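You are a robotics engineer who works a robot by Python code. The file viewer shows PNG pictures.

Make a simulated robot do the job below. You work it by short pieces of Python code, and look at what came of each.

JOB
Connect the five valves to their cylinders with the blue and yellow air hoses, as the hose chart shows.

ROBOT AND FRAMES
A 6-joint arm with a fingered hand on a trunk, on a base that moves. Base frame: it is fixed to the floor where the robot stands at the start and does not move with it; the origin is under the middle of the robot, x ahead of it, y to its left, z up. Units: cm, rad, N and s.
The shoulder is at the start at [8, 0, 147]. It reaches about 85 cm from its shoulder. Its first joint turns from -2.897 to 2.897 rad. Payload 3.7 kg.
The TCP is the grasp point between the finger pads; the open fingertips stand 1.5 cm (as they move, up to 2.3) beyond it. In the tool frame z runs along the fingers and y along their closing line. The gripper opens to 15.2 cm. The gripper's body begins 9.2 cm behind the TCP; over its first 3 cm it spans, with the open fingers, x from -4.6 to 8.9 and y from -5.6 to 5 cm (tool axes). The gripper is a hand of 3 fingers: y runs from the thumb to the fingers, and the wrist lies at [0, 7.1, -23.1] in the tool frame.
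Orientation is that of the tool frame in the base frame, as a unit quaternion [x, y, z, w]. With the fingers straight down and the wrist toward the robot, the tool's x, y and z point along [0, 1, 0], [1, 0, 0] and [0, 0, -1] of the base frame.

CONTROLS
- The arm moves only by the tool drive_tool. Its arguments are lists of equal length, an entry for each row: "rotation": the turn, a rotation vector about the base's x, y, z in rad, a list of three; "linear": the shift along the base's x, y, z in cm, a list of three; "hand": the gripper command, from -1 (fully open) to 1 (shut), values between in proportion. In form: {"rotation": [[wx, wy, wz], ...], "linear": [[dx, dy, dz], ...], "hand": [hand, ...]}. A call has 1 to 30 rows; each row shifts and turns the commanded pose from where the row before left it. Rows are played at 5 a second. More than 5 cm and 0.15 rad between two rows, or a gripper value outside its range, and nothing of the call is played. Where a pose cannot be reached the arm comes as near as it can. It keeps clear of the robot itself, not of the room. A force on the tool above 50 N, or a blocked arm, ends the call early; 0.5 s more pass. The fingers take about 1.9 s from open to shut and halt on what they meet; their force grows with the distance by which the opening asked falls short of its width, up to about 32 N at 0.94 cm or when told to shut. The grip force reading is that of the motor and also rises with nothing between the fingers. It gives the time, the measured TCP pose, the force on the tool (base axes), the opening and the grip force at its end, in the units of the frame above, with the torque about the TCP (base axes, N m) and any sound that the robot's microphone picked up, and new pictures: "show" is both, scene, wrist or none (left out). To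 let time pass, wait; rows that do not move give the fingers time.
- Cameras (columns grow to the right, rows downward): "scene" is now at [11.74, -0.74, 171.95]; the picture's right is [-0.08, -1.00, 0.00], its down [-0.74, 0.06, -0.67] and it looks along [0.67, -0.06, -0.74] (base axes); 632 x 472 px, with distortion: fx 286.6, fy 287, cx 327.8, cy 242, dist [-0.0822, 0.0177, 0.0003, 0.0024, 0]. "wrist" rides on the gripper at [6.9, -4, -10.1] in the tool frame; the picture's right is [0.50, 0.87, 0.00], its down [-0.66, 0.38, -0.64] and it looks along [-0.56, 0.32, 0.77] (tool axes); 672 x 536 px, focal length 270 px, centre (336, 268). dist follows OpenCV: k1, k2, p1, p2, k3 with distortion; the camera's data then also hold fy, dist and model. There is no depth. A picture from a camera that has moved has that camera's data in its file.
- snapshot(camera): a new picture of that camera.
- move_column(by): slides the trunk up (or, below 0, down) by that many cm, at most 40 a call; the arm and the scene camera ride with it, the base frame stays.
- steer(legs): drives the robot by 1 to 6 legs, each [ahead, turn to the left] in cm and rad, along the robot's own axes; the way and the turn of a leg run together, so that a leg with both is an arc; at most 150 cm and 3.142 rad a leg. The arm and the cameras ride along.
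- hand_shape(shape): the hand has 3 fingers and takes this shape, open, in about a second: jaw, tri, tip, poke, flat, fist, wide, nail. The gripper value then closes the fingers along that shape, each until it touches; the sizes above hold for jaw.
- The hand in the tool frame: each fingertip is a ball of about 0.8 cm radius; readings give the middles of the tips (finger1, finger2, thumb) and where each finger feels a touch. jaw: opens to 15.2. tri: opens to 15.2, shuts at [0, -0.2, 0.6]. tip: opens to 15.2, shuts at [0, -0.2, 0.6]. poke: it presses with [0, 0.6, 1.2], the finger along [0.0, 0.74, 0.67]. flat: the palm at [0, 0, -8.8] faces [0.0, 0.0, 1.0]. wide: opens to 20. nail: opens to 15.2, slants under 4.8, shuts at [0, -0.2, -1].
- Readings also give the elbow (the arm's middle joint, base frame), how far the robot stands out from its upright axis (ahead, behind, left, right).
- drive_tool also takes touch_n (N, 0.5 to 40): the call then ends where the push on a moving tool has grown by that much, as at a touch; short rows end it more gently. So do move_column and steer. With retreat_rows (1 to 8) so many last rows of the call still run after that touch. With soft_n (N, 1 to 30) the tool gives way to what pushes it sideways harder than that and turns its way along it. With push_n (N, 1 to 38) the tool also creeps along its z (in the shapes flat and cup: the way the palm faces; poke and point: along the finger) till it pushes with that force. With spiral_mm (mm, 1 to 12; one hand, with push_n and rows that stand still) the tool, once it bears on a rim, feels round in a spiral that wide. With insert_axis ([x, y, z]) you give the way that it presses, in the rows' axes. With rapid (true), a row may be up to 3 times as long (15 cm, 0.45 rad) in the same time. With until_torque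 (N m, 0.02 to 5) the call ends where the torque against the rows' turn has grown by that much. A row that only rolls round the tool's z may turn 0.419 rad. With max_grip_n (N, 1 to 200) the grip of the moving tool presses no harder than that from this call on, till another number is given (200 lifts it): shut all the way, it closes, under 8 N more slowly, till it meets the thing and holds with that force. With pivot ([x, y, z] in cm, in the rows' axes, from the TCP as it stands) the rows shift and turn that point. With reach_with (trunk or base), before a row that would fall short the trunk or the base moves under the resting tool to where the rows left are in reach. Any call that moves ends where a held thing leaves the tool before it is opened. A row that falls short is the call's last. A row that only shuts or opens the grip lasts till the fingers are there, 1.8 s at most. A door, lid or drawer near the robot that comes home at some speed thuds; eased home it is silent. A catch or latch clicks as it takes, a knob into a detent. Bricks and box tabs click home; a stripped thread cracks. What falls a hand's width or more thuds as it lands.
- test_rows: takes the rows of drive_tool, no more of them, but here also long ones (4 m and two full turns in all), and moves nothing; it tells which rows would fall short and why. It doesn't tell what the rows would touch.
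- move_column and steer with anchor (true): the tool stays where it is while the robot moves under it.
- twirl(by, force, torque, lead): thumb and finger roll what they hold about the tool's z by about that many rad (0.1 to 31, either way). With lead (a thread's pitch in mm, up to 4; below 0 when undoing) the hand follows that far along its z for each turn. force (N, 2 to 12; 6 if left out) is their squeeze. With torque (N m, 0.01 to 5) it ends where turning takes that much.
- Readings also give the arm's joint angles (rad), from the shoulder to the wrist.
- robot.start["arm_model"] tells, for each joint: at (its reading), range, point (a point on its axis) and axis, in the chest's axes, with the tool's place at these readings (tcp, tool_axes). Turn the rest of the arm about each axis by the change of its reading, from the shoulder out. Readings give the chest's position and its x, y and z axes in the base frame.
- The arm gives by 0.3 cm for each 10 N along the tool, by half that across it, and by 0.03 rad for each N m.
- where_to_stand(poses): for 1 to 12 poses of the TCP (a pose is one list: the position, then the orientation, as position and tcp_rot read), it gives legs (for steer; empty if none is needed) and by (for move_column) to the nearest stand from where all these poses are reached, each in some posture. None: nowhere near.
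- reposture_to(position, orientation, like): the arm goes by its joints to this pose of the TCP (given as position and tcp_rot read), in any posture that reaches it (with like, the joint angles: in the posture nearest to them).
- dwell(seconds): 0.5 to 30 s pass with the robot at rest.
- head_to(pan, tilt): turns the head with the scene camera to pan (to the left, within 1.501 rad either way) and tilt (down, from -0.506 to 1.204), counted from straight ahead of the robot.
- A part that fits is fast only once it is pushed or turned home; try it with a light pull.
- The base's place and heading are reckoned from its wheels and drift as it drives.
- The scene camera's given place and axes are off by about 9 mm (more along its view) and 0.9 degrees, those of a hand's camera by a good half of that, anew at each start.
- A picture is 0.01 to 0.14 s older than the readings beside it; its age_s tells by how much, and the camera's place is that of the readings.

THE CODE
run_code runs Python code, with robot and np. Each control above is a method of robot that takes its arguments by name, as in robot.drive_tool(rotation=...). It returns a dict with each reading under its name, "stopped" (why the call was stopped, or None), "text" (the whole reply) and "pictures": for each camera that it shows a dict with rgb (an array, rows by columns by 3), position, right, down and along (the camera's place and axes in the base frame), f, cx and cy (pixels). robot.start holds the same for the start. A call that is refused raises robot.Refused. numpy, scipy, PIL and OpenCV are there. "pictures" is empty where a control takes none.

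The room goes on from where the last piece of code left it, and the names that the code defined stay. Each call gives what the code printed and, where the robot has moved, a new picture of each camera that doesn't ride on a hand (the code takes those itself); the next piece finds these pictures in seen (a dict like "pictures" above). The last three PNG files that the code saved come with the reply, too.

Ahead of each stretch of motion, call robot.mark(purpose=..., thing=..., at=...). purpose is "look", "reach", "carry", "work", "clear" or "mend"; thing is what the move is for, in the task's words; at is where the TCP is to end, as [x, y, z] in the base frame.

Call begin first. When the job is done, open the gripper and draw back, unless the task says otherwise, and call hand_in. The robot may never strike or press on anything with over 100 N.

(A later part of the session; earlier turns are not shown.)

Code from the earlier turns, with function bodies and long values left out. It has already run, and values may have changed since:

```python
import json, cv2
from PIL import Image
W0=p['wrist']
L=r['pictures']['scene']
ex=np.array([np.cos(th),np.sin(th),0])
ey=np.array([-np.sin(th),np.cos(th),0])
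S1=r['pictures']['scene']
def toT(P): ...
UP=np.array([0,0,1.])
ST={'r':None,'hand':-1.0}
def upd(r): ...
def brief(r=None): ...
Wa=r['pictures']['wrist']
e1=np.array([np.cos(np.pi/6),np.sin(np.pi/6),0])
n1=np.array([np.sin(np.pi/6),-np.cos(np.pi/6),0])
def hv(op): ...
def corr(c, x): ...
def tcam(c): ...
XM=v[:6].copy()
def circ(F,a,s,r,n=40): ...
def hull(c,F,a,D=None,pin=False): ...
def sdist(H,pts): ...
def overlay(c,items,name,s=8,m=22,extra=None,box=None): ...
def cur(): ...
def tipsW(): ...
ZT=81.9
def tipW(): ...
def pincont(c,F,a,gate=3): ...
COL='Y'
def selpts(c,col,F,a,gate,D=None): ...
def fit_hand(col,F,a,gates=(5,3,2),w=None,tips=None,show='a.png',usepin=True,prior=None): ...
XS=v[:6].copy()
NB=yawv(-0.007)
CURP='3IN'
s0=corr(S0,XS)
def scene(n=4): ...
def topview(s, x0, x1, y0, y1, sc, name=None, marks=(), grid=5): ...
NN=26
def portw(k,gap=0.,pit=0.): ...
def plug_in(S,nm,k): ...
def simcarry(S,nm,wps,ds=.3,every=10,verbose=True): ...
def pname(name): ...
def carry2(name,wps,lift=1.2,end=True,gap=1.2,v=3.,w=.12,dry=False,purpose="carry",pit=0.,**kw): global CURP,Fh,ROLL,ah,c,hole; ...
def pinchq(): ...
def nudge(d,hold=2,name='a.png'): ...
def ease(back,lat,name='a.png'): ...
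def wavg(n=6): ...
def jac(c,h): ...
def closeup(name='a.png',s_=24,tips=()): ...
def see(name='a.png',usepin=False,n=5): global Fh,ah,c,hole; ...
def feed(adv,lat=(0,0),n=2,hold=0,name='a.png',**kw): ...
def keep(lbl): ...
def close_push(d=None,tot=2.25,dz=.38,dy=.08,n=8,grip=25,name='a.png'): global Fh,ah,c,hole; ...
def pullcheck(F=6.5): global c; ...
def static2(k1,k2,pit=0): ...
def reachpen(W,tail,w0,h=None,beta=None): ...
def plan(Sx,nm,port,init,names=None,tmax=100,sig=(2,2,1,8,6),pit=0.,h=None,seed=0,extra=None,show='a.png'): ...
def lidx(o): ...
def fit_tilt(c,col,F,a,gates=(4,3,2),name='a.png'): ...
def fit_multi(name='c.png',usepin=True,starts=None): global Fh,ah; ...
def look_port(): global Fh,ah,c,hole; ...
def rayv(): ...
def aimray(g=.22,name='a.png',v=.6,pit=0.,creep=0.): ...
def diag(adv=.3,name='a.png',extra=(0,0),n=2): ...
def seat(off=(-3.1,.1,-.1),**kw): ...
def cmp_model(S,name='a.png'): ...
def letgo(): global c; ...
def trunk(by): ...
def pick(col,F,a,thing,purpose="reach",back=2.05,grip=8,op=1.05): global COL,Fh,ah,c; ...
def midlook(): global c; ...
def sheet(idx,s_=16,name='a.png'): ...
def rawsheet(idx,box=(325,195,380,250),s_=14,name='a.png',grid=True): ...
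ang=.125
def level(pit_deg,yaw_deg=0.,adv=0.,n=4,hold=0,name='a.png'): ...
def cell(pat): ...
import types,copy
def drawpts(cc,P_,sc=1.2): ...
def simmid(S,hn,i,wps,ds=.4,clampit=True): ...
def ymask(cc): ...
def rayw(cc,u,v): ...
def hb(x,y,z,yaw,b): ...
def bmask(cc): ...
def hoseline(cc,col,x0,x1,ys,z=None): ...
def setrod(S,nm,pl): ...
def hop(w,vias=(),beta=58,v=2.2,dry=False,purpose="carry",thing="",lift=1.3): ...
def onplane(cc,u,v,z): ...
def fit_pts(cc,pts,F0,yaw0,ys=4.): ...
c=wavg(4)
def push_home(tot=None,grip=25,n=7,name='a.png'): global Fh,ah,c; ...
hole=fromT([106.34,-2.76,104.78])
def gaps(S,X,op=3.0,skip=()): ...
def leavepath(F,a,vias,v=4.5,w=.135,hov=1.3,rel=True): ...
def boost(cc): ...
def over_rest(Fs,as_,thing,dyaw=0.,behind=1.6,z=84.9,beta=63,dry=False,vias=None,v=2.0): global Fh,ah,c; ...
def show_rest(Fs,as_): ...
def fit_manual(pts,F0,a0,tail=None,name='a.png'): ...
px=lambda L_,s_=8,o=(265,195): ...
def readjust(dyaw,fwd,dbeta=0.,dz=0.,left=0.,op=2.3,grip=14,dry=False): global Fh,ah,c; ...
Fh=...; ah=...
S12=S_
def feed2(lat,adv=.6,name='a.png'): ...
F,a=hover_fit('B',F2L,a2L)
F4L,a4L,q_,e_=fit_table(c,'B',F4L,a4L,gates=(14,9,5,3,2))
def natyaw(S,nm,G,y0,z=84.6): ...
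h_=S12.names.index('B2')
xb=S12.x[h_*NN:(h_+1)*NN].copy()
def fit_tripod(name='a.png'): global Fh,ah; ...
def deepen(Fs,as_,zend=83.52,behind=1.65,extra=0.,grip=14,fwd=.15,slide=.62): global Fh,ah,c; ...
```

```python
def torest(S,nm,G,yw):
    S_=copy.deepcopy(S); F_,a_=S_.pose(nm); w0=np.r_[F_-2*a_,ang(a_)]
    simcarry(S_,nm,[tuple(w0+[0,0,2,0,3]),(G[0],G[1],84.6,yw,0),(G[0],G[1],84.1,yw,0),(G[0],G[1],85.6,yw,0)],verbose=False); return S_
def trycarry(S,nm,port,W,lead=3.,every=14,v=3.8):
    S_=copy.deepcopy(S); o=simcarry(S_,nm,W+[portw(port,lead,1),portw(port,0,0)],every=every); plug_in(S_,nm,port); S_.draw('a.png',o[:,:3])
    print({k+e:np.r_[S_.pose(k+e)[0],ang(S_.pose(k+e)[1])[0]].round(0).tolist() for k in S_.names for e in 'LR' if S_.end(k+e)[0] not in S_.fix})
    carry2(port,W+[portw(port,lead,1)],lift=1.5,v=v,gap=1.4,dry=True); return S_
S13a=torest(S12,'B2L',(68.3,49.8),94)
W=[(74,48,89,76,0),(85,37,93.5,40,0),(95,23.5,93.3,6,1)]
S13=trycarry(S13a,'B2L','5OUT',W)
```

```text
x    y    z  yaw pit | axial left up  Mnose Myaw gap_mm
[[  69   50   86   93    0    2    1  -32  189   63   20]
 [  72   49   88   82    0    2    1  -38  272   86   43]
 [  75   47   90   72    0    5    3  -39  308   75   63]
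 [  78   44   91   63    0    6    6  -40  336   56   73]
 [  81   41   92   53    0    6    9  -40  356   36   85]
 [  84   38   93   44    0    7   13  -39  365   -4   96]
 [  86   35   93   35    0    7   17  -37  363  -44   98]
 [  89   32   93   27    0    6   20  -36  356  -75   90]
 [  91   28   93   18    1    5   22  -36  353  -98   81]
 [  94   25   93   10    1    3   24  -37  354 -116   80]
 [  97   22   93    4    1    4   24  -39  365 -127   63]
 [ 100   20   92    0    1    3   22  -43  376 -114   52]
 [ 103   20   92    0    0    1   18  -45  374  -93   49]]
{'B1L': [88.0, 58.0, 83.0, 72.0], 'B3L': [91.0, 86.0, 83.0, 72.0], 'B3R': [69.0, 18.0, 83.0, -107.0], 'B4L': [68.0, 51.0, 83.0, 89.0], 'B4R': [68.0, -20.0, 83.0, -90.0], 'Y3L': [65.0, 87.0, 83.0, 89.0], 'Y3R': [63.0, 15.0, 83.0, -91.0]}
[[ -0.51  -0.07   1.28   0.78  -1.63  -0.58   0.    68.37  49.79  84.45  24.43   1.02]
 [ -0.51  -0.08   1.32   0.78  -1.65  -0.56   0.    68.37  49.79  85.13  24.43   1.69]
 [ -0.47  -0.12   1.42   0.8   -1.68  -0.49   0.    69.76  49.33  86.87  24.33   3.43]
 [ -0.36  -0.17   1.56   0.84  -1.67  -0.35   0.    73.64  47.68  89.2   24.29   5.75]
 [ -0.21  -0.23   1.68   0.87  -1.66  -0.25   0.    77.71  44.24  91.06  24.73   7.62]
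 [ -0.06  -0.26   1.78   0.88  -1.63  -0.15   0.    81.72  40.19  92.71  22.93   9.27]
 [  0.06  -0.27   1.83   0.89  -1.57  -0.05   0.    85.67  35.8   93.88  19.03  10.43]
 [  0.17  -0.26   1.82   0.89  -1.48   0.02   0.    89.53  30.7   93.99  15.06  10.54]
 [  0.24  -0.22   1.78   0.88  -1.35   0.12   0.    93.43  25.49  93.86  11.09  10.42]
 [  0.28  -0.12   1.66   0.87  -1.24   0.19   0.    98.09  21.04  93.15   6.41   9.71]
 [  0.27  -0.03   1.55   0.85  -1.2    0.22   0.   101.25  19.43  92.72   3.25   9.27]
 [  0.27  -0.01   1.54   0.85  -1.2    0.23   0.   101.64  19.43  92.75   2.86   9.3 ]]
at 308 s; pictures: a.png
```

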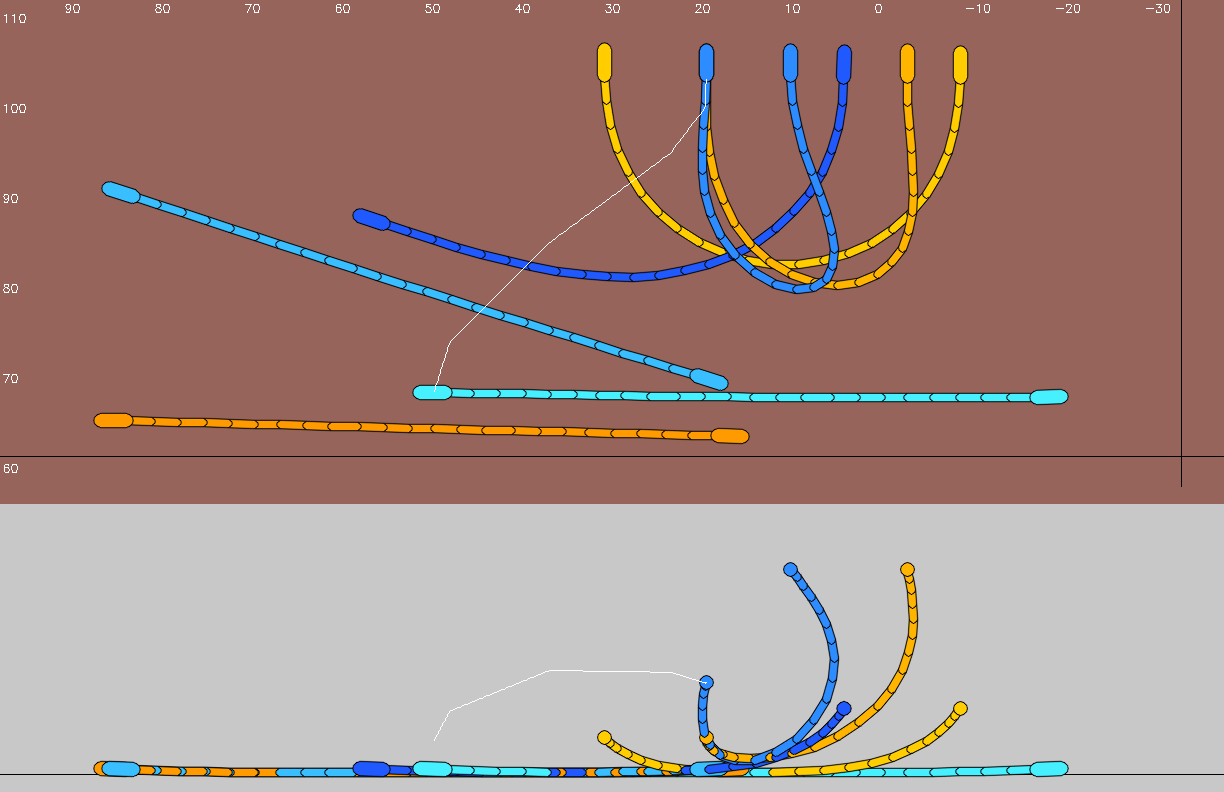

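```python
carry2('5OUT',[(70,49.5,86.3,89,0)],lift=1.3,end=False,v=2.5); c=wavg(4); fit_tripod(); keep('lifted')
```

```text
t 309.3 stop None P [79.64, 32.07, 86.92] F [-0.4, -0.2, -0.8] w 1.81 ff 10.0 q [-0.454, -0.101, 0.0, 1.407, 0.803, -1.693, -0.483] chest z 145.32
   fingertips [[0.7, 0.39, 0.2], [-1.24, 0.67, 0.45], [0.01, -1.64, 0.49]]
   touch [[0.31, 0.15, 0.76], [-0.75, 0.19, 0.38], [-0.16, -1.0, 0.37]]
   joints allow a turn about the tool's z of [3.84, -2.443]
inhand F [0.27 0.15 2.32] a [0.31 0.24 0.92] beta 67.1 lat -2.9 d [1.28 1.33 1.35] back [1.76 2.07 2.19] n 48 24 rms 0.47
inhand F [0.3  0.14 2.28] a [0.31 0.23 0.92] beta 67.2 lat -2.4 d [1.24 1.34 1.36] back [1.73 2.04 2.15] n 42 24 rms 0.32
d23 2.63 offset(touch) 0.2 offset(fit) 0.32 top 0.8 True
world [70.13 51.51 86.11] [88.93 -5.44]
at 309 s; pictures: scene, a.png
```

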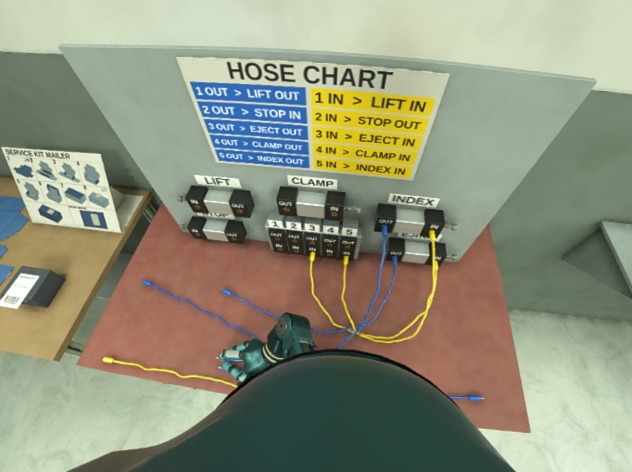

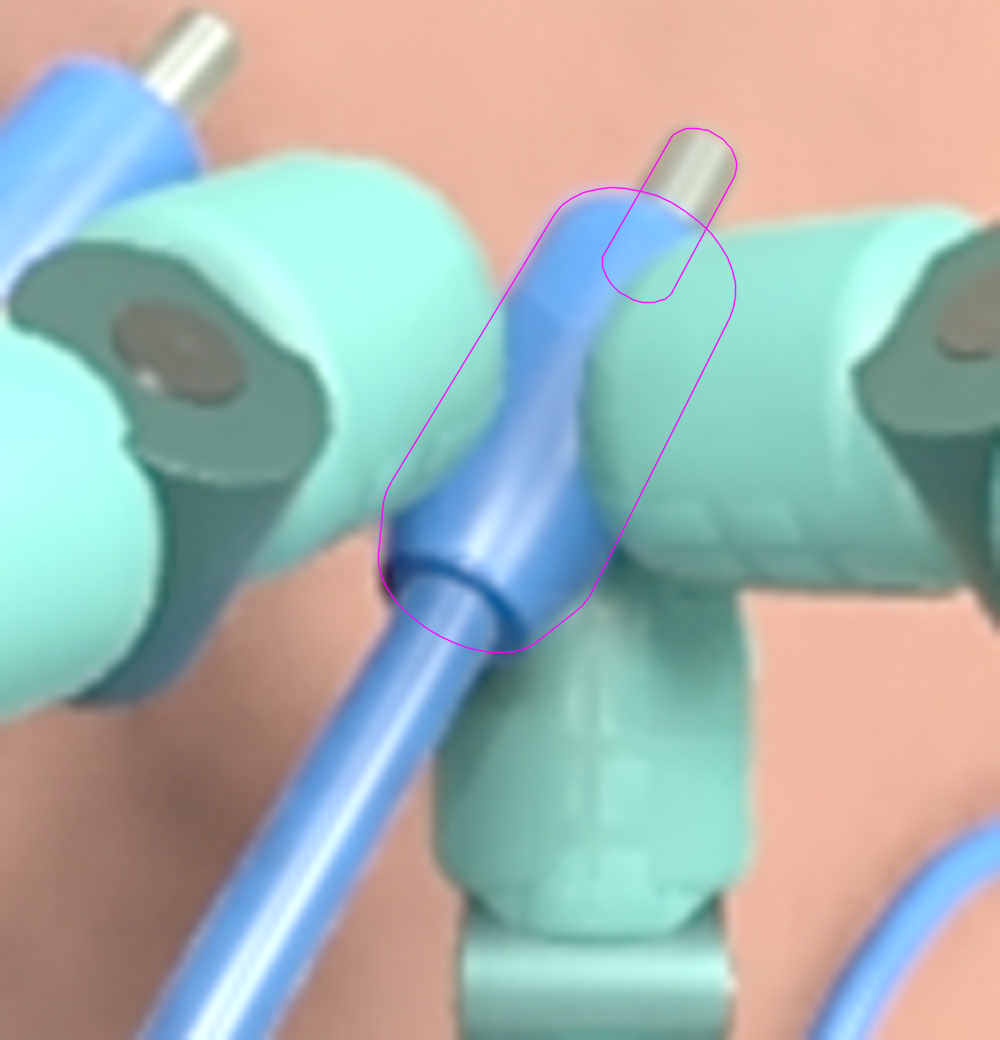

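```python
carry2('5OUT',[(75,47.5,89.5,74,0)]+W[1:]+[portw('5OUT',3.,1)],lift=0,v=3.8,gap=1.4)
```

```text
t 313.4 stop None P [103.19, -4.01, 92.75] F [0.0, -0.8, -0.7] w 1.83 ff 10.2 q [0.281, -0.044, 0.0, 1.506, 0.93, -1.115, 0.084] chest z 145.32
   fingertips [[0.63, 0.48, 0.05], [-1.24, 0.67, 0.45], [0.01, -1.64, 0.49]]
   touch [[0.19, -0.01, 0.55], [-0.79, 0.21, 0.45], [-0.24, -1.07, 0.43]]
   joints allow a turn about the tool's z of [1.92, -3.84]
inhand F [0.29 0.09 2.28] a [0.34 0.22 0.91] beta 65.9 lat -1.3 d [1.37 1.33 1.34] back [1.83 2.06 2.11] n 46 25 rms 0.39
hole [106.42  19.55  92.31] tip-hole [-1.51  0.21 -0.16] axis [1.   0.01 0.03]
d23 2.63 offset(touch) 0.12 offset(fit) 0.24 top 0.79 True
at 313 s; pictures: scene, a.png
```

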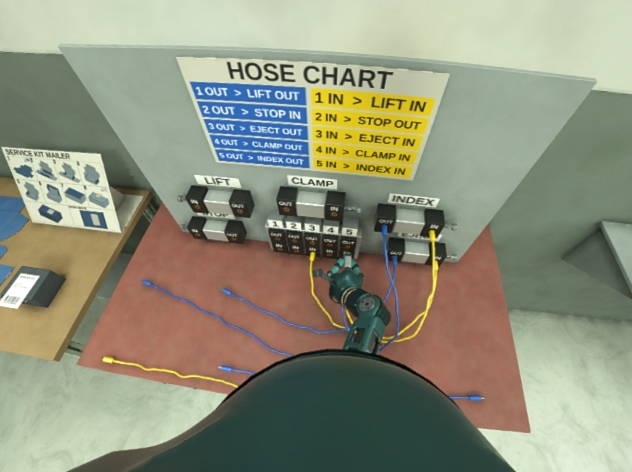

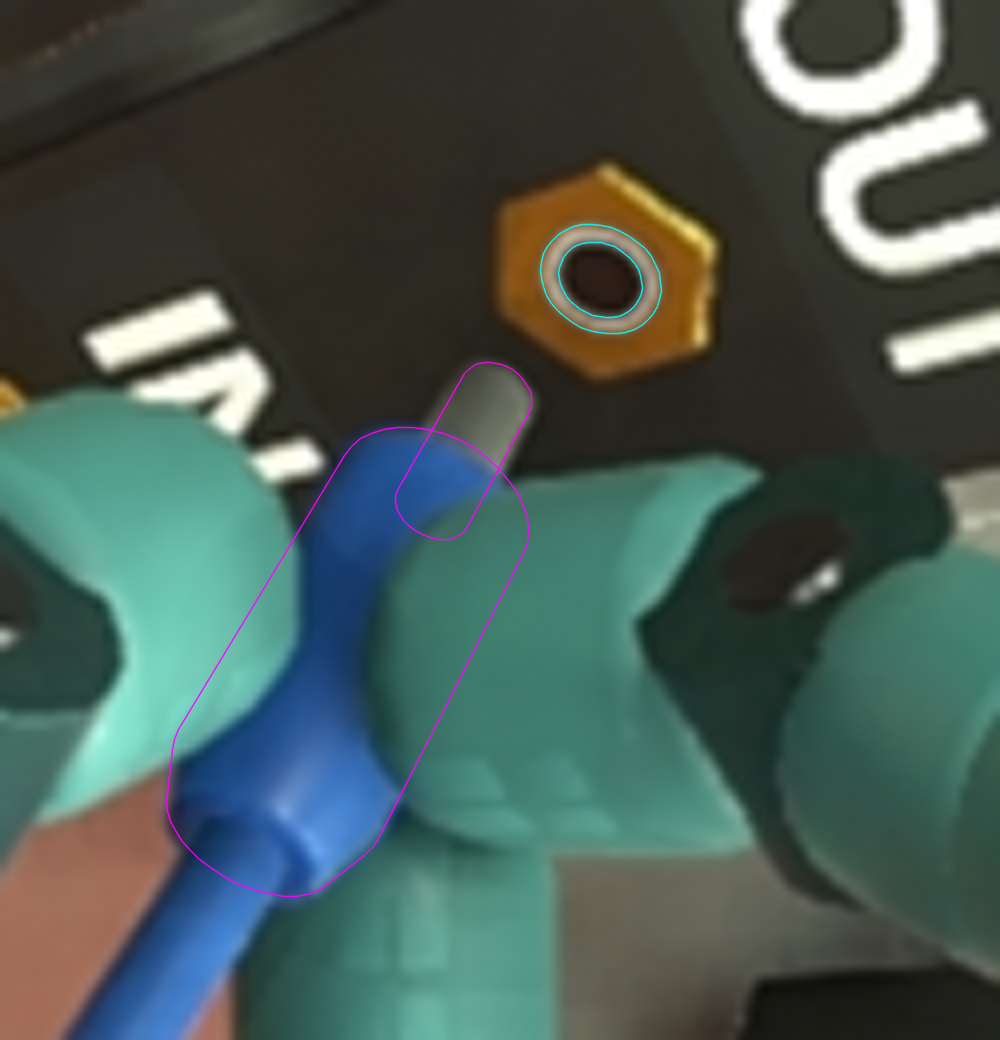

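```python
aimray(.25)
```

```text
t 314.5 stop None P [104.39, -4.3, 93.17] F [-0.2, 0.9, 0.2] w 1.73 ff 9.5 q [0.253, -0.014, 0.0, 1.517, 0.88, -1.122, 0.18] chest z 145.32
   fingertips [[0.59, 0.28, 0.15], [-1.24, 0.67, 0.45], [0.01, -1.64, 0.49]]
   touch [[0.22, 0.03, 0.58], [-0.85, 0.17, 0.56], [-0.12, -1.02, 0.46]]
   joints allow a turn about the tool's z of [1.92, -3.84]
inhand F [0.26 0.11 2.27] a [0.34 0.24 0.91] beta 65.3 lat -2.3 d [1.22 1.33 1.33] back [1.77 2.03 2.13] n 42 0 rms 0.21
t 314.5 hole [106.42  19.53  92.31] px [352.78 211.41] tip-hole [-0.39  0.09  0.2 ] px [-0.27  2.19] axis [ 1.   -0.02  0.  ] F [-0.4   0.83  0.2 ]
d23 2.63 offset(touch) 0.11 offset(fit) 0.21 top 0.65 True
at 315 s; pictures: scene, a.png
```

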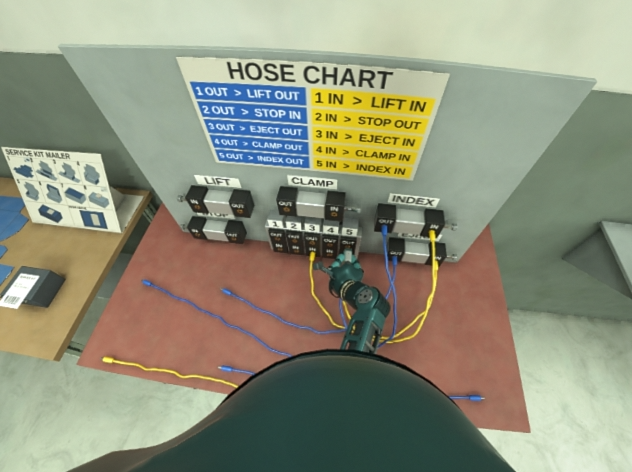

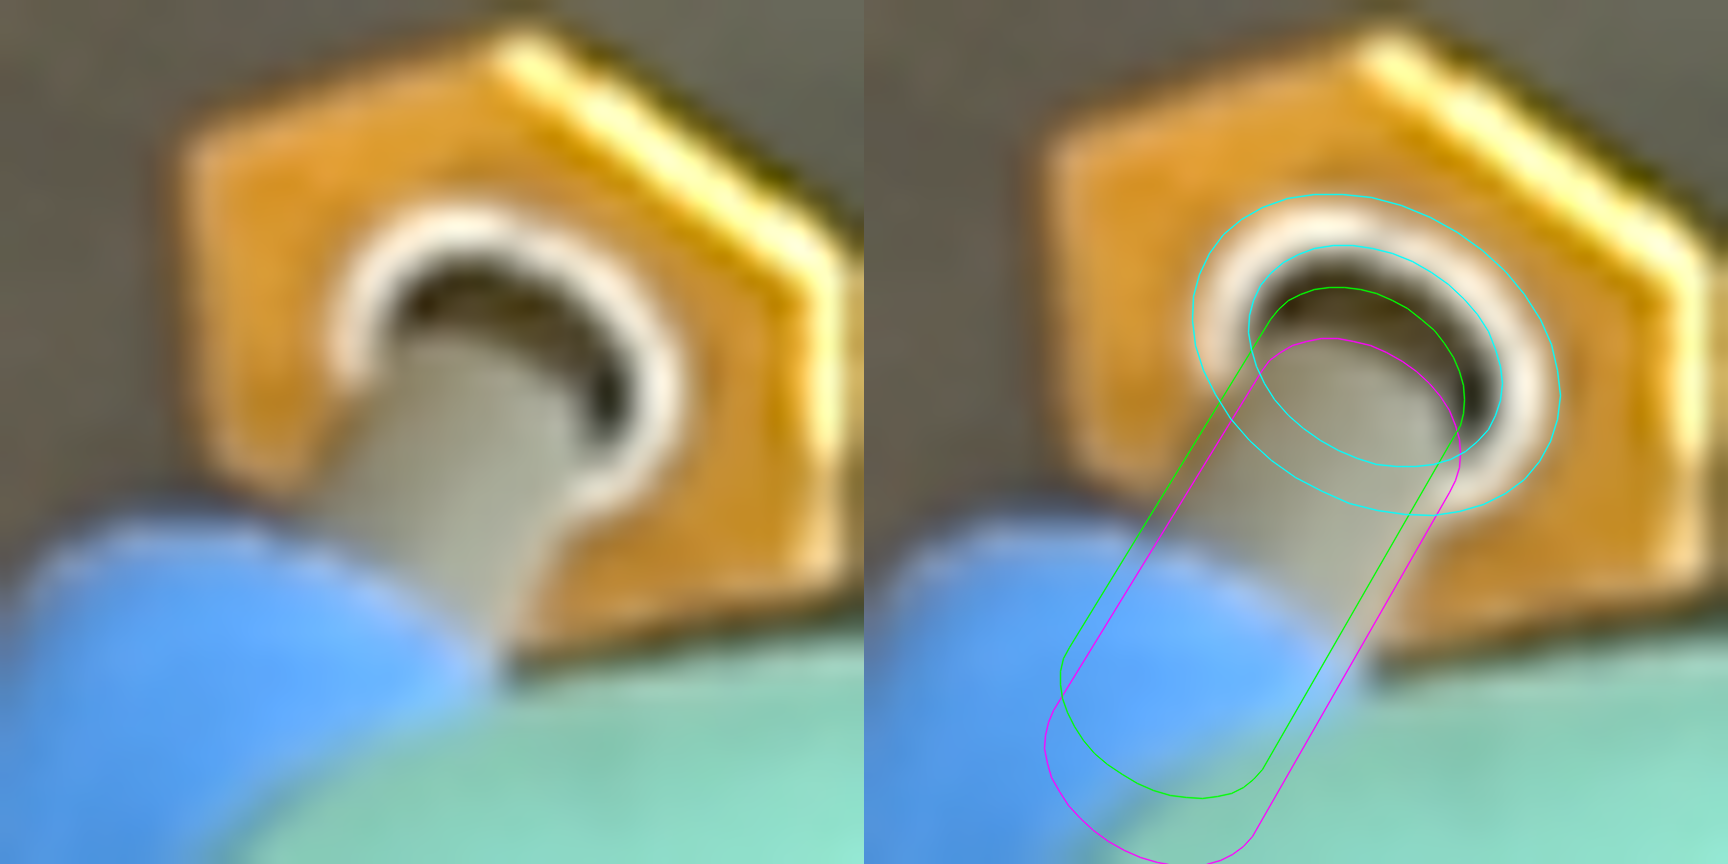

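```python
feed(.4,(-.09,-.16)); keep('feed')
```

```text
t 315.4 stop None P [104.81, -4.41, 93.02] F [-0.8, -0.4, -1.3] w 1.77 ff 9.6 q [0.253, 0.0, 0.0, 1.496, 0.885, -1.117, 0.173] chest z 145.32
   fingertips [[0.59, 0.28, 0.15], [-1.24, 0.67, 0.45], [0.01, -1.64, 0.49]]
   touch [[0.19, -0.06, 0.64], [-0.81, 0.17, 0.49], [-0.22, -0.99, 0.5]]
   joints allow a turn about the tool's z of [1.92, -3.84]
inhand F [0.25 0.11 2.28] a [0.33 0.24 0.91] beta 66.0 lat -2.4 d [1.22 1.33 1.33] back [1.79 2.03 2.13] n 44 0 rms 0.26
t 315.4 hole [106.42  19.53  92.35] px [351.52 214.43] tip-hole [ 0.06 -0.    0.01] px [ 0.49 -0.61] axis [ 1.   -0.02 -0.01] F [-0.69 -0.57 -1.3 ]
d23 2.63 offset(touch) 0.1 offset(fit) 0.21 top 0.65 True
at 316 s; pictures: scene, a.png
```

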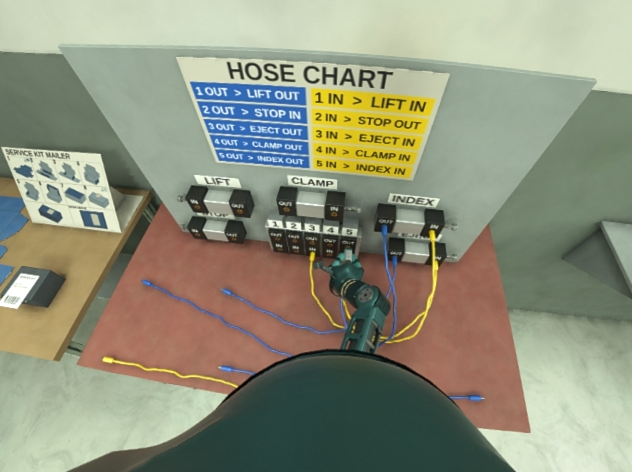

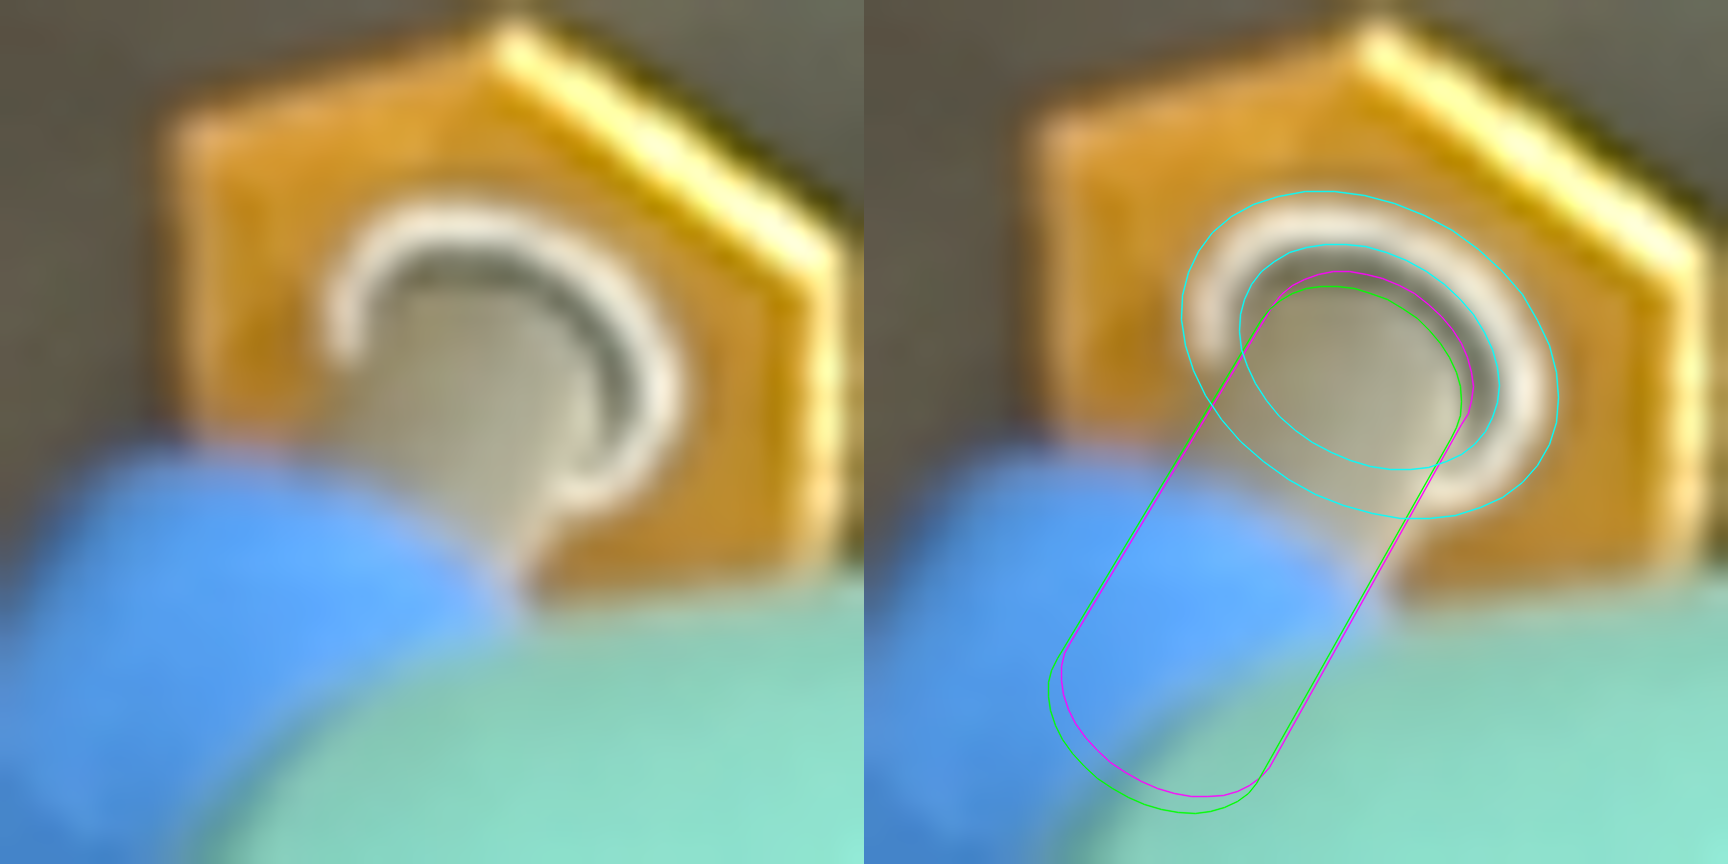

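```python
feed(.8,(0,0),n=4); keep('in')
```

```text
t 316.9 stop None P [105.35, -4.7, 93.09] F [-4.5, 1.5, 1.5] w 1.85 ff 13.8 q [0.25, 0.019, 0.0, 1.473, 0.885, -1.114, 0.173] chest z 145.3
   fingertips [[0.59, 0.28, 0.15], [-1.24, 0.67, 0.45], [0.01, -1.64, 0.49]]
   touch [[0.22, 0.15, 0.84], [-0.89, 0.19, 0.51], [-0.17, -0.97, 0.38]]
   joints allow a turn about the tool's z of [1.92, -3.84]
inhand F [0.2  0.08 2.25] a [0.33 0.24 0.92] beta 66.4 lat -2.4 d [1.25 1.32 1.33] back [1.75 1.98 2.08] n 42 0 rms 0.32
t 316.9 hole [106.42  19.55  92.31] px [347.45 220.36] tip-hole [ 0.54 -0.03 -0.01] px [ 3.56 -5.71] axis [ 1.   -0.02 -0.01] F [-4.72  0.43  1.5 ]
d23 2.63 offset(touch) 0.12 offset(fit) 0.19 top 0.65 True
at 317 s; pictures: scene, a.png
```

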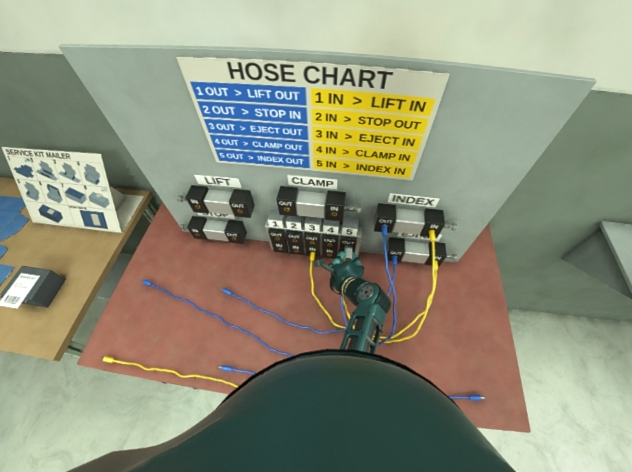

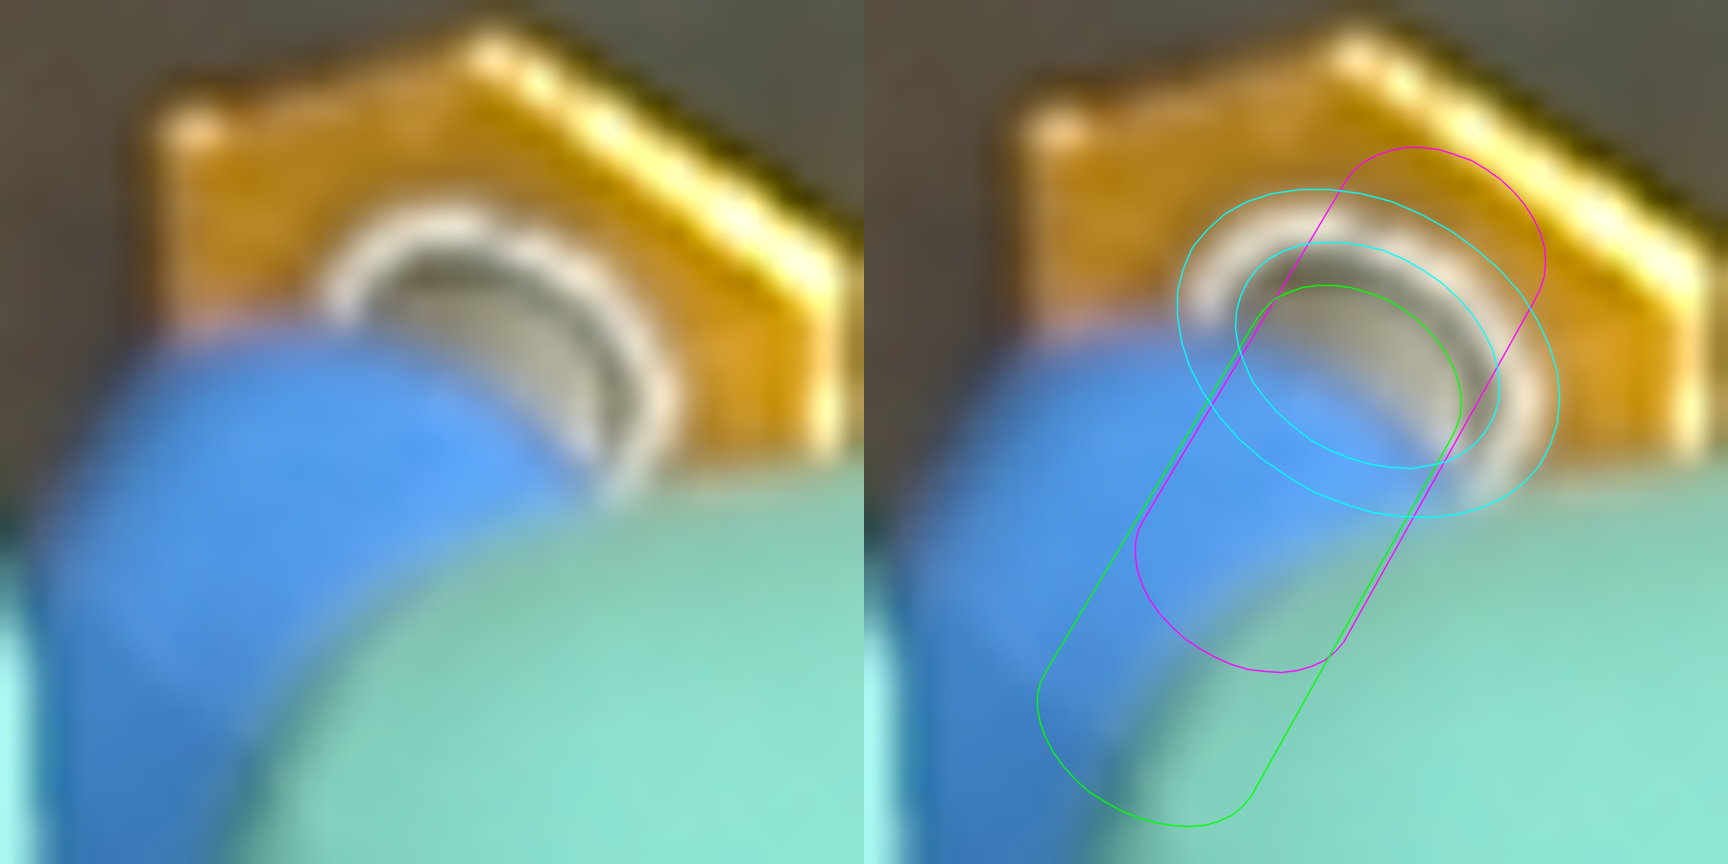

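```python
def push_home(tot=None,grip=25,n=6,name='a.png',kz=.1):
    global Fh,ah,c
    f=np.array(ST['r'].get('mean force',ST['r']['force'])); dep=(tipW()-hole)@NB
    tot=2.45-dep+(f@NB)/15.5 if tot is None else tot; dd=tot*(NB+kz*UP+.035*np.cross(UP,NB)); print('travel',round(tot,2))
    robot.mark(purpose="work",thing="press home: "+pname(CURP),at=(cur()[0]+(1.3-dep)*NB).tolist())
    lin=[(dd*.04).tolist()]+[(dd*.96/n).tolist()]*n+[[0,0,0]]*2
    r=upd(robot.drive_tool(rotation=[[0,0,0]]*len(lin),linear=lin,hand=[1.]*len(lin),max_grip_n=grip)); brief()
    c=wavg(4); P,R=cur(); Fh,ah=fit_hand(COL,R.T@(hole-.1*NB-P),R.T@NB,usepin=False,show=None)
    print('tip-hole',toT(tipW()-hole),'axis',toT(R@ah),'F',toT(np.array(r.get('mean force',r['force']))),'HEARD',r.get('heard'))
    overlay(c,[(P+R@Fh,R@ah)],name,7,box=(290,180,400,295),extra=[circ(hole,NB,0,.31)]); keep('home')
    if r.get('heard')=='snap': pullcheck(7.5)
    else: print('NO SNAP')
push_home(kz=.08); s=scene(); topview(s,58,112,-36,98,11,'b.png');
```

```text
travel 1.61
t 319.1 stop None P [106.12, -4.76, 93.24] F [-14.7, 3.0, 5.4] w 1.97 ff 24.7 q [0.239, 0.052, 0.0, 1.44, 0.881, -1.11, 0.183] chest z 145.32
   mean force [-15.12, 2.46, 4.97]
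   fingertips [[0.51, 0.31, 0.01], [-1.05, 0.64, 0.41], [0.05, -1.46, 0.39]]
   touch [[0.22, 0.0, 0.78], [-0.89, 0.12, 0.34], [-0.24, -1.09, 0.36]]
   joints allow a turn about the tool's z of [1.92, -3.84]
   heard snap
inhand F [0.01 0.02 2.17] a [0.31 0.25 0.92] beta 67.1 lat -3.5 d [1.37 1.18 1.19] back [1.76 1.79 1.99] n 35 0 rms 0.23
tip-hole [ 1.28 -0.03  0.04] axis [ 1.   -0.04 -0.03] F [-15.28  -1.05   4.97] HEARD snap
t 320.4 stop None P [105.97, -4.58, 93.29] F [3.6, -0.8, 3.0] w 1.9 ff 25.2 q [0.241, 0.031, 0.0, 1.463, 0.885, -1.101, 0.175] chest z 145.31
   mean force [3.24, -1.54, 2.56]
   fingertips [[0.49, 0.3, 0.17], [-1.05, 0.64, 0.41], [-0.03, -1.48, 0.44]]
   touch [[0.18, -0.05, 0.78], [-0.82, 0.14, 0.42], [-0.19, -1.01, 0.38]]
   joints allow a turn about the tool's z of [1.92, -3.84]
pull [ 3.51 -0.76  2.56] moved [-0.2   0.07 -0.02]
at 320 s; pictures: scene, a.png, b.png
```

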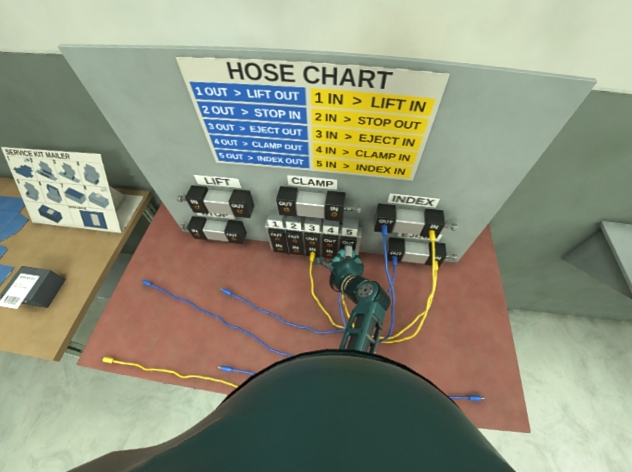

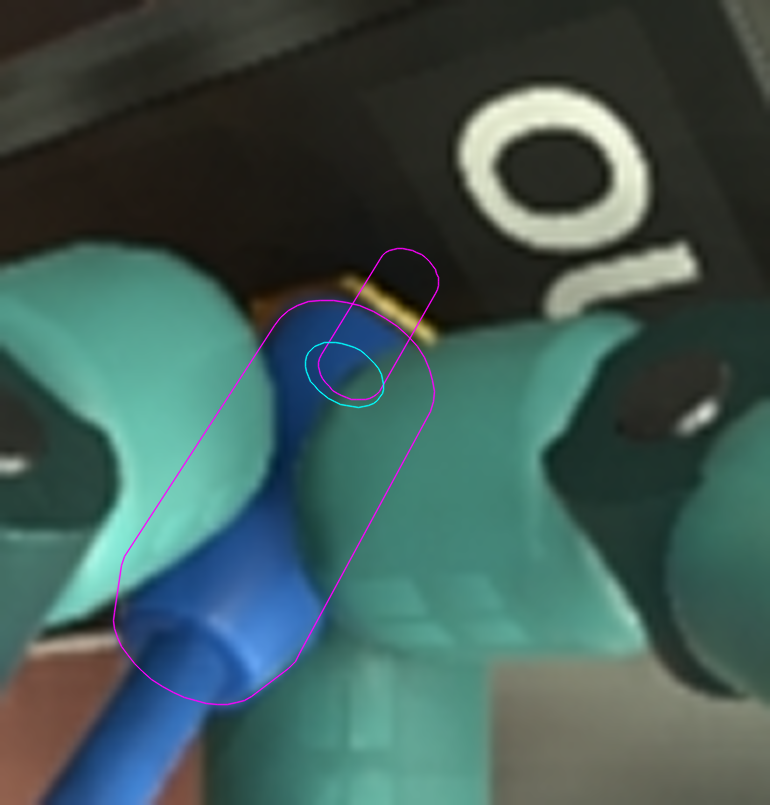

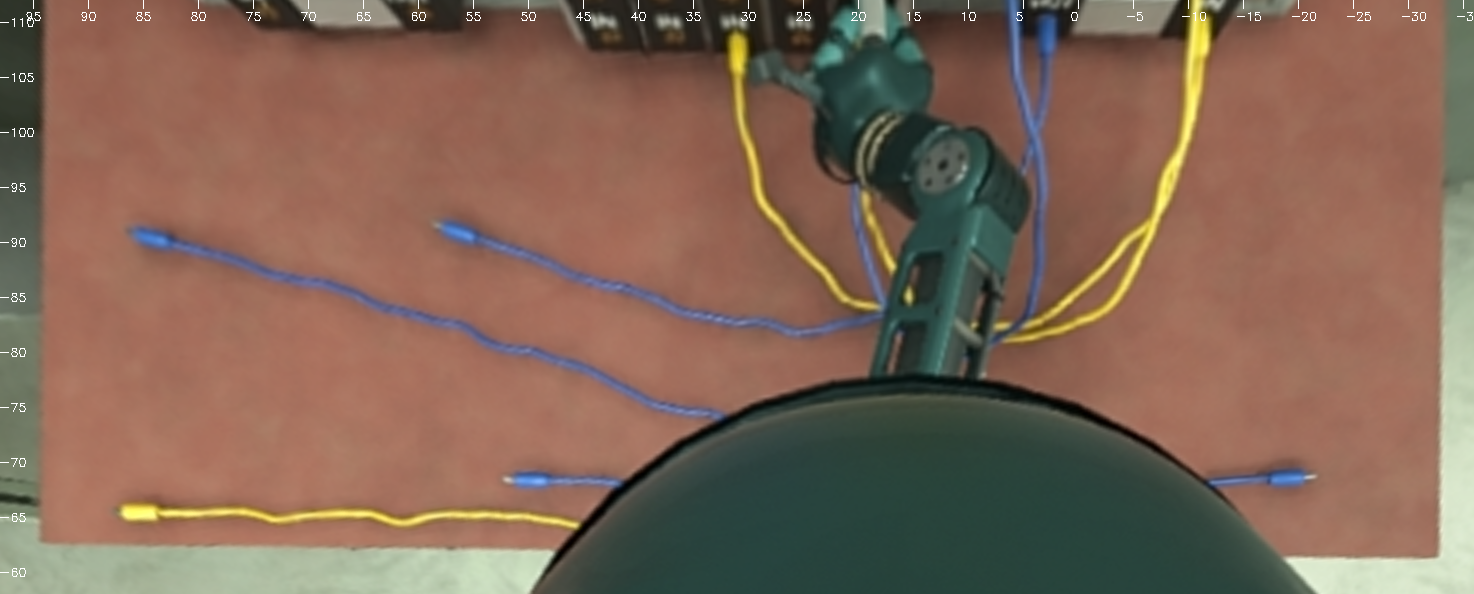

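```python
for k,t in cell('robot.steer'):
    print('-----',k)
    for l in t.split('\n'):
        if 'steer' in l or 'mark(' in l or l.strip().startswith('#'): print(l[:260])
r=ST['r']; print({k:r[k] for k in ('stands out','robot x, y, heading','chest position','chest axes','elbow','trunk travel left (down, up)','head pan, tilt')})
print(ex,ey,NB,XS,XM,toT(np.array([0,0,0.])))
```

```text
----- code6
robot.mark(purpose="look",thing="the remaining air hoses",at=[14,-30,80])
r=robot.steer(legs=[[0,-1.15]]); B1=r['pictures']['scene']; print(r['text'])
----- code7
robot.mark(purpose="look",thing="the remaining air hoses",at=[-18,-27,80])
r=robot.steer(legs=[[0,-1.05]]); B2=r['pictures']['scene']; print(r['robot x, y, heading'])
----- code8
robot.mark(purpose="reach",thing="the air hoses on the table",at=[27,19,80])
r=robot.steer(legs=[[0,2.207+0.62]]); print(r['robot x, y, heading'])
----- code16
r=upd(robot.steer(legs=[[53.0,-0.81]])); print(r['stopped'],r['robot x, y, heading'],r['position'])
{'stands out': [58.6, 26.8, 30.4, 30.4], 'robot x, y, heading': [50.61, 8.87, -0.228], 'chest position': [50.62, 8.9, 145.31], 'chest axes': [[0.9738, -0.2274, -0.0003], [0.2274, 0.9738, 0.0002], [0.0003, -0.0003, 1.0]], 'elbow': [62.31, 4.85, 111.36], 'trunk travel left (down, up)': [-81.4, 2.6], 'head pan, tilt': [0.122, 0.998]}
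[ 0.97 -0.23  0.  ] [0.23 0.97 0.  ] [ 0.97 -0.23  0.  ] [-0.    0.02  0.    0.21 -0.34  1.83] [ 0.01 -0.01 -0.   -0.08  0.14  0.55] [0. 0. 0.]
at 320 s; pictures: none, as the robot has not moved
```

```python
cand={k:v for k,v in globals().items() if isinstance(v,dict) and 'rgb' in v and 'position' in v}
for k,v in cand.items(): print(k,np.shape(v['rgb']),toT(np.array(v['position'])).round(0),toT(np.array(v['along'])).round(2))
st=robot.start['pictures']; print({k:toT(np.array(v['position'])).round(0) for k,v in st.items()})
Image.fromarray(np.array(st['scene']['rgb'])).resize((1264,944),Image.BICUBIC).save('a.png')
```

```text
c (536, 672, 3) [ 97.  26. 101.] [ 0.58 -0.53 -0.62]
S0 (472, 632, 3) [ 12.   2. 172.] [ 0.67  0.1  -0.74]
W0 (536, 672, 3) [27. 13. 90.] [ 0.44 -0.47 -0.77]
L (472, 632, 3) [  4.  10. 174.] [ 0.11  0.82 -0.57]
Rr (472, 632, 3) [  8.  -8. 174.] [ 0.4  -0.72 -0.57]
B1 (472, 632, 3) [ -4. -10. 174.] [-0.49 -0.66 -0.57]
B2 (472, 632, 3) [-11.  -1. 174.] [-0.82  0.12 -0.57]
S1 (472, 632, 3) [ 10.   5. 172.] [ 0.62  0.23 -0.75]
W1 (536, 672, 3) [15. 26. 90.] [ 0.63 -0.16 -0.76]
s (472, 632, 3) [ 59.  21. 168.] [ 0.54  0.05 -0.84]
Wa (536, 672, 3) [ 46.  20. 111.] [-0.16 -0.62 -0.76]
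S2 (472, 632, 3) [ 58.  21. 171.] [ 0.54  0.07 -0.84]
W2 (536, 672, 3) [ 94.   1. 111.] [-0.56 -0.31 -0.77]
T2 (536, 672, 3) [  8.  -2. -10.] [-0.62  0.19  0.76]
T0 (536, 672, 3) [  8.  -2. -10.] [-0.62  0.19  0.77]
W3 (536, 672, 3) [ 92. -20.  99.] [-0.56 -0.35 -0.75]
TC0 (536, 672, 3) [  8.  -2. -10.] [-0.62  0.19  0.76]
c3 (536, 672, 3) [ 91. -20.  98.] [-0.55 -0.35 -0.76]
c2 (536, 672, 3) [ 93.   1. 110.] [-0.55 -0.31 -0.77]
tc (536, 672, 3) [  7.  -2. -10.] [-0.61  0.18  0.77]
W7 (536, 672, 3) [ 91. -21.  93.] [-0.56 -0.44 -0.71]
c7 (536, 672, 3) [ 91. -21.  92.] [-0.55 -0.44 -0.71]
S3 (472, 632, 3) [ 58.  21. 165.] [ 0.54  0.07 -0.84]
s_ (472, 632, 3) [ 58.  21. 165.] [ 0.54  0.07 -0.84]
c10 (536, 672, 3) [95. -2. 99.] [ 0.48 -0.53 -0.7 ]
S4 (472, 632, 3) [ 58.  21. 160.] [ 0.54  0.07 -0.84]
cs4 (472, 632, 3) [ 59.  21. 158.] [ 0.54  0.05 -0.84]
s0 (472, 632, 3) [ 13.   2. 171.] [ 0.67  0.08 -0.74]
cw (536, 672, 3) [ 87.   4. 105.] [ 0.33 -0.58 -0.74]
cprev (536, 672, 3) [ 99.   4. 115.] [ 0.35 -0.57 -0.75]
cc (472, 632, 3) [ 59.  21. 168.] [ 0.54  0.05 -0.84]
cb (536, 672, 3) [77. -7. 92.] [-0.31 -0.7  -0.64]
{'scene': array([ 12.,   2., 172.]), 'wrist': array([27., 13., 90.])}
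at 320 s; pictures: a.png
```

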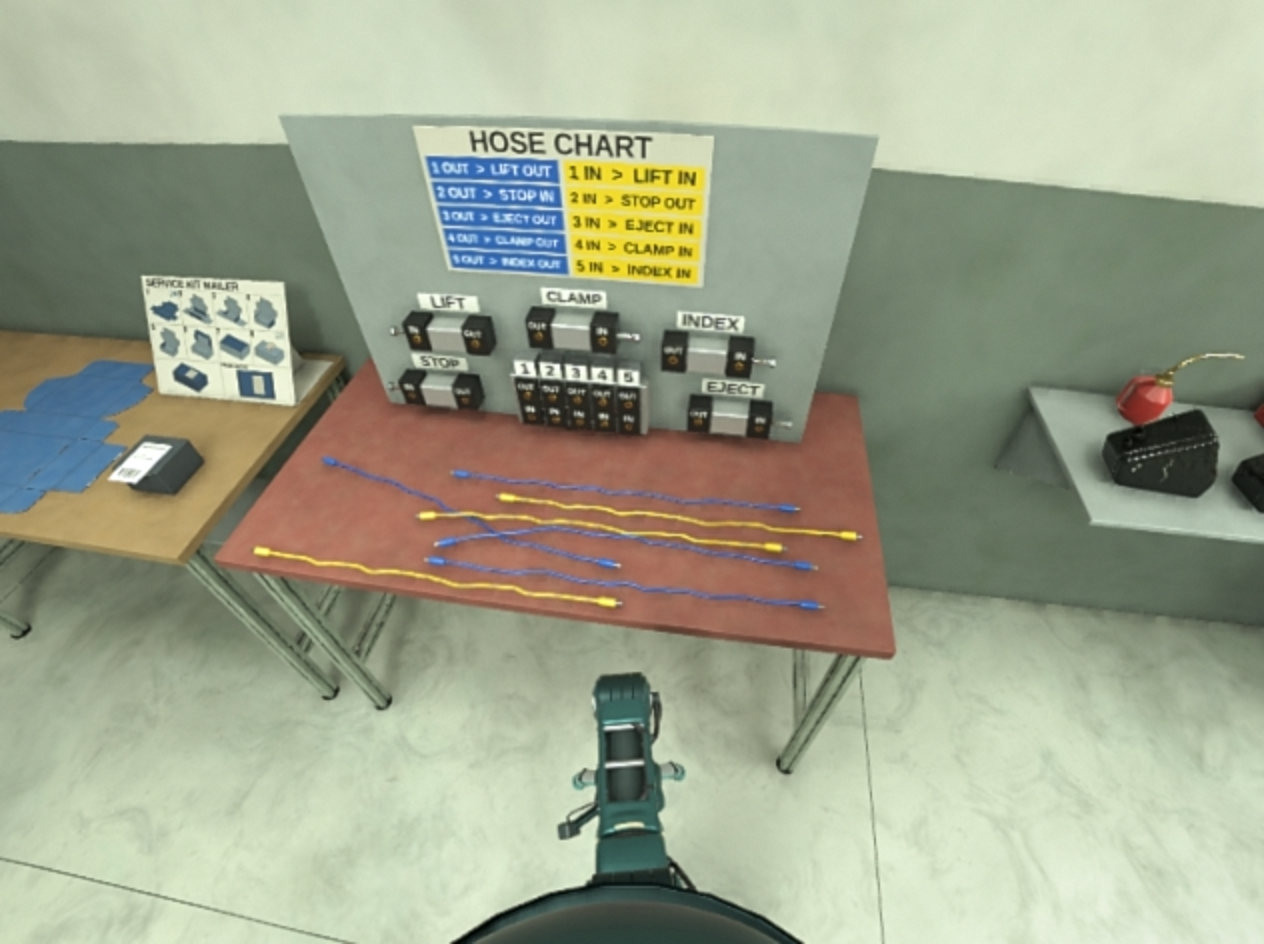

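```python
def ray_s(cc,u,v):
    K=np.array([[286.6,0,327.8],[0,287,242],[0,0,1]]); p_=cv2.undistortPoints(np.array([[[u,v]]],float),K,np.array([-.0822,.0177,.0003,.0024,0]))[0,0]
    d=np.array(cc['along'])+p_[0]*np.array(cc['right'])+p_[1]*np.array(cc['down']); return d/np.linalg.norm(d)
def on_s(cc,u,v,z): d=ray_s(cc,u,v); return toT(np.array(cc['position'])+(z-cc['position'][2])/d[2]*d)
for nm,(u,v) in dict(FL=(384,704),FR=(784,769),othertable=(330,692)).items(): print(nm,on_s(s0,u/2,v/2,1.))
print('corners',on_s(s0,215/2,558/2,ZT),on_s(s0,894/2,652/2,ZT),'left table',on_s(s0,185/2,560/2,75),on_s(s0,185/2,560/2,80))
Image.fromarray(np.hstack([cv2.resize(S1['rgb'],None,fx=1.4,fy=1.4),cv2.resize(L['rgb'],None,fx=1.4,fy=1.4)])).save('a.png')
Image.fromarray(np.hstack([W0['rgb'],Wa['rgb']])).save('b.png')
```

```text
FL [65.77 90.29  1.  ]
FR [ 64.77 -29.27   1.  ]
othertable [ 66.42 108.79   1.  ]
corners [61.9  94.37 81.9 ] [ 61.37 -33.13  81.9 ] left table [ 64.14 107.92  75.  ] [ 61.48 102.39  80.  ]
at 320 s; pictures: a.png, b.png
```

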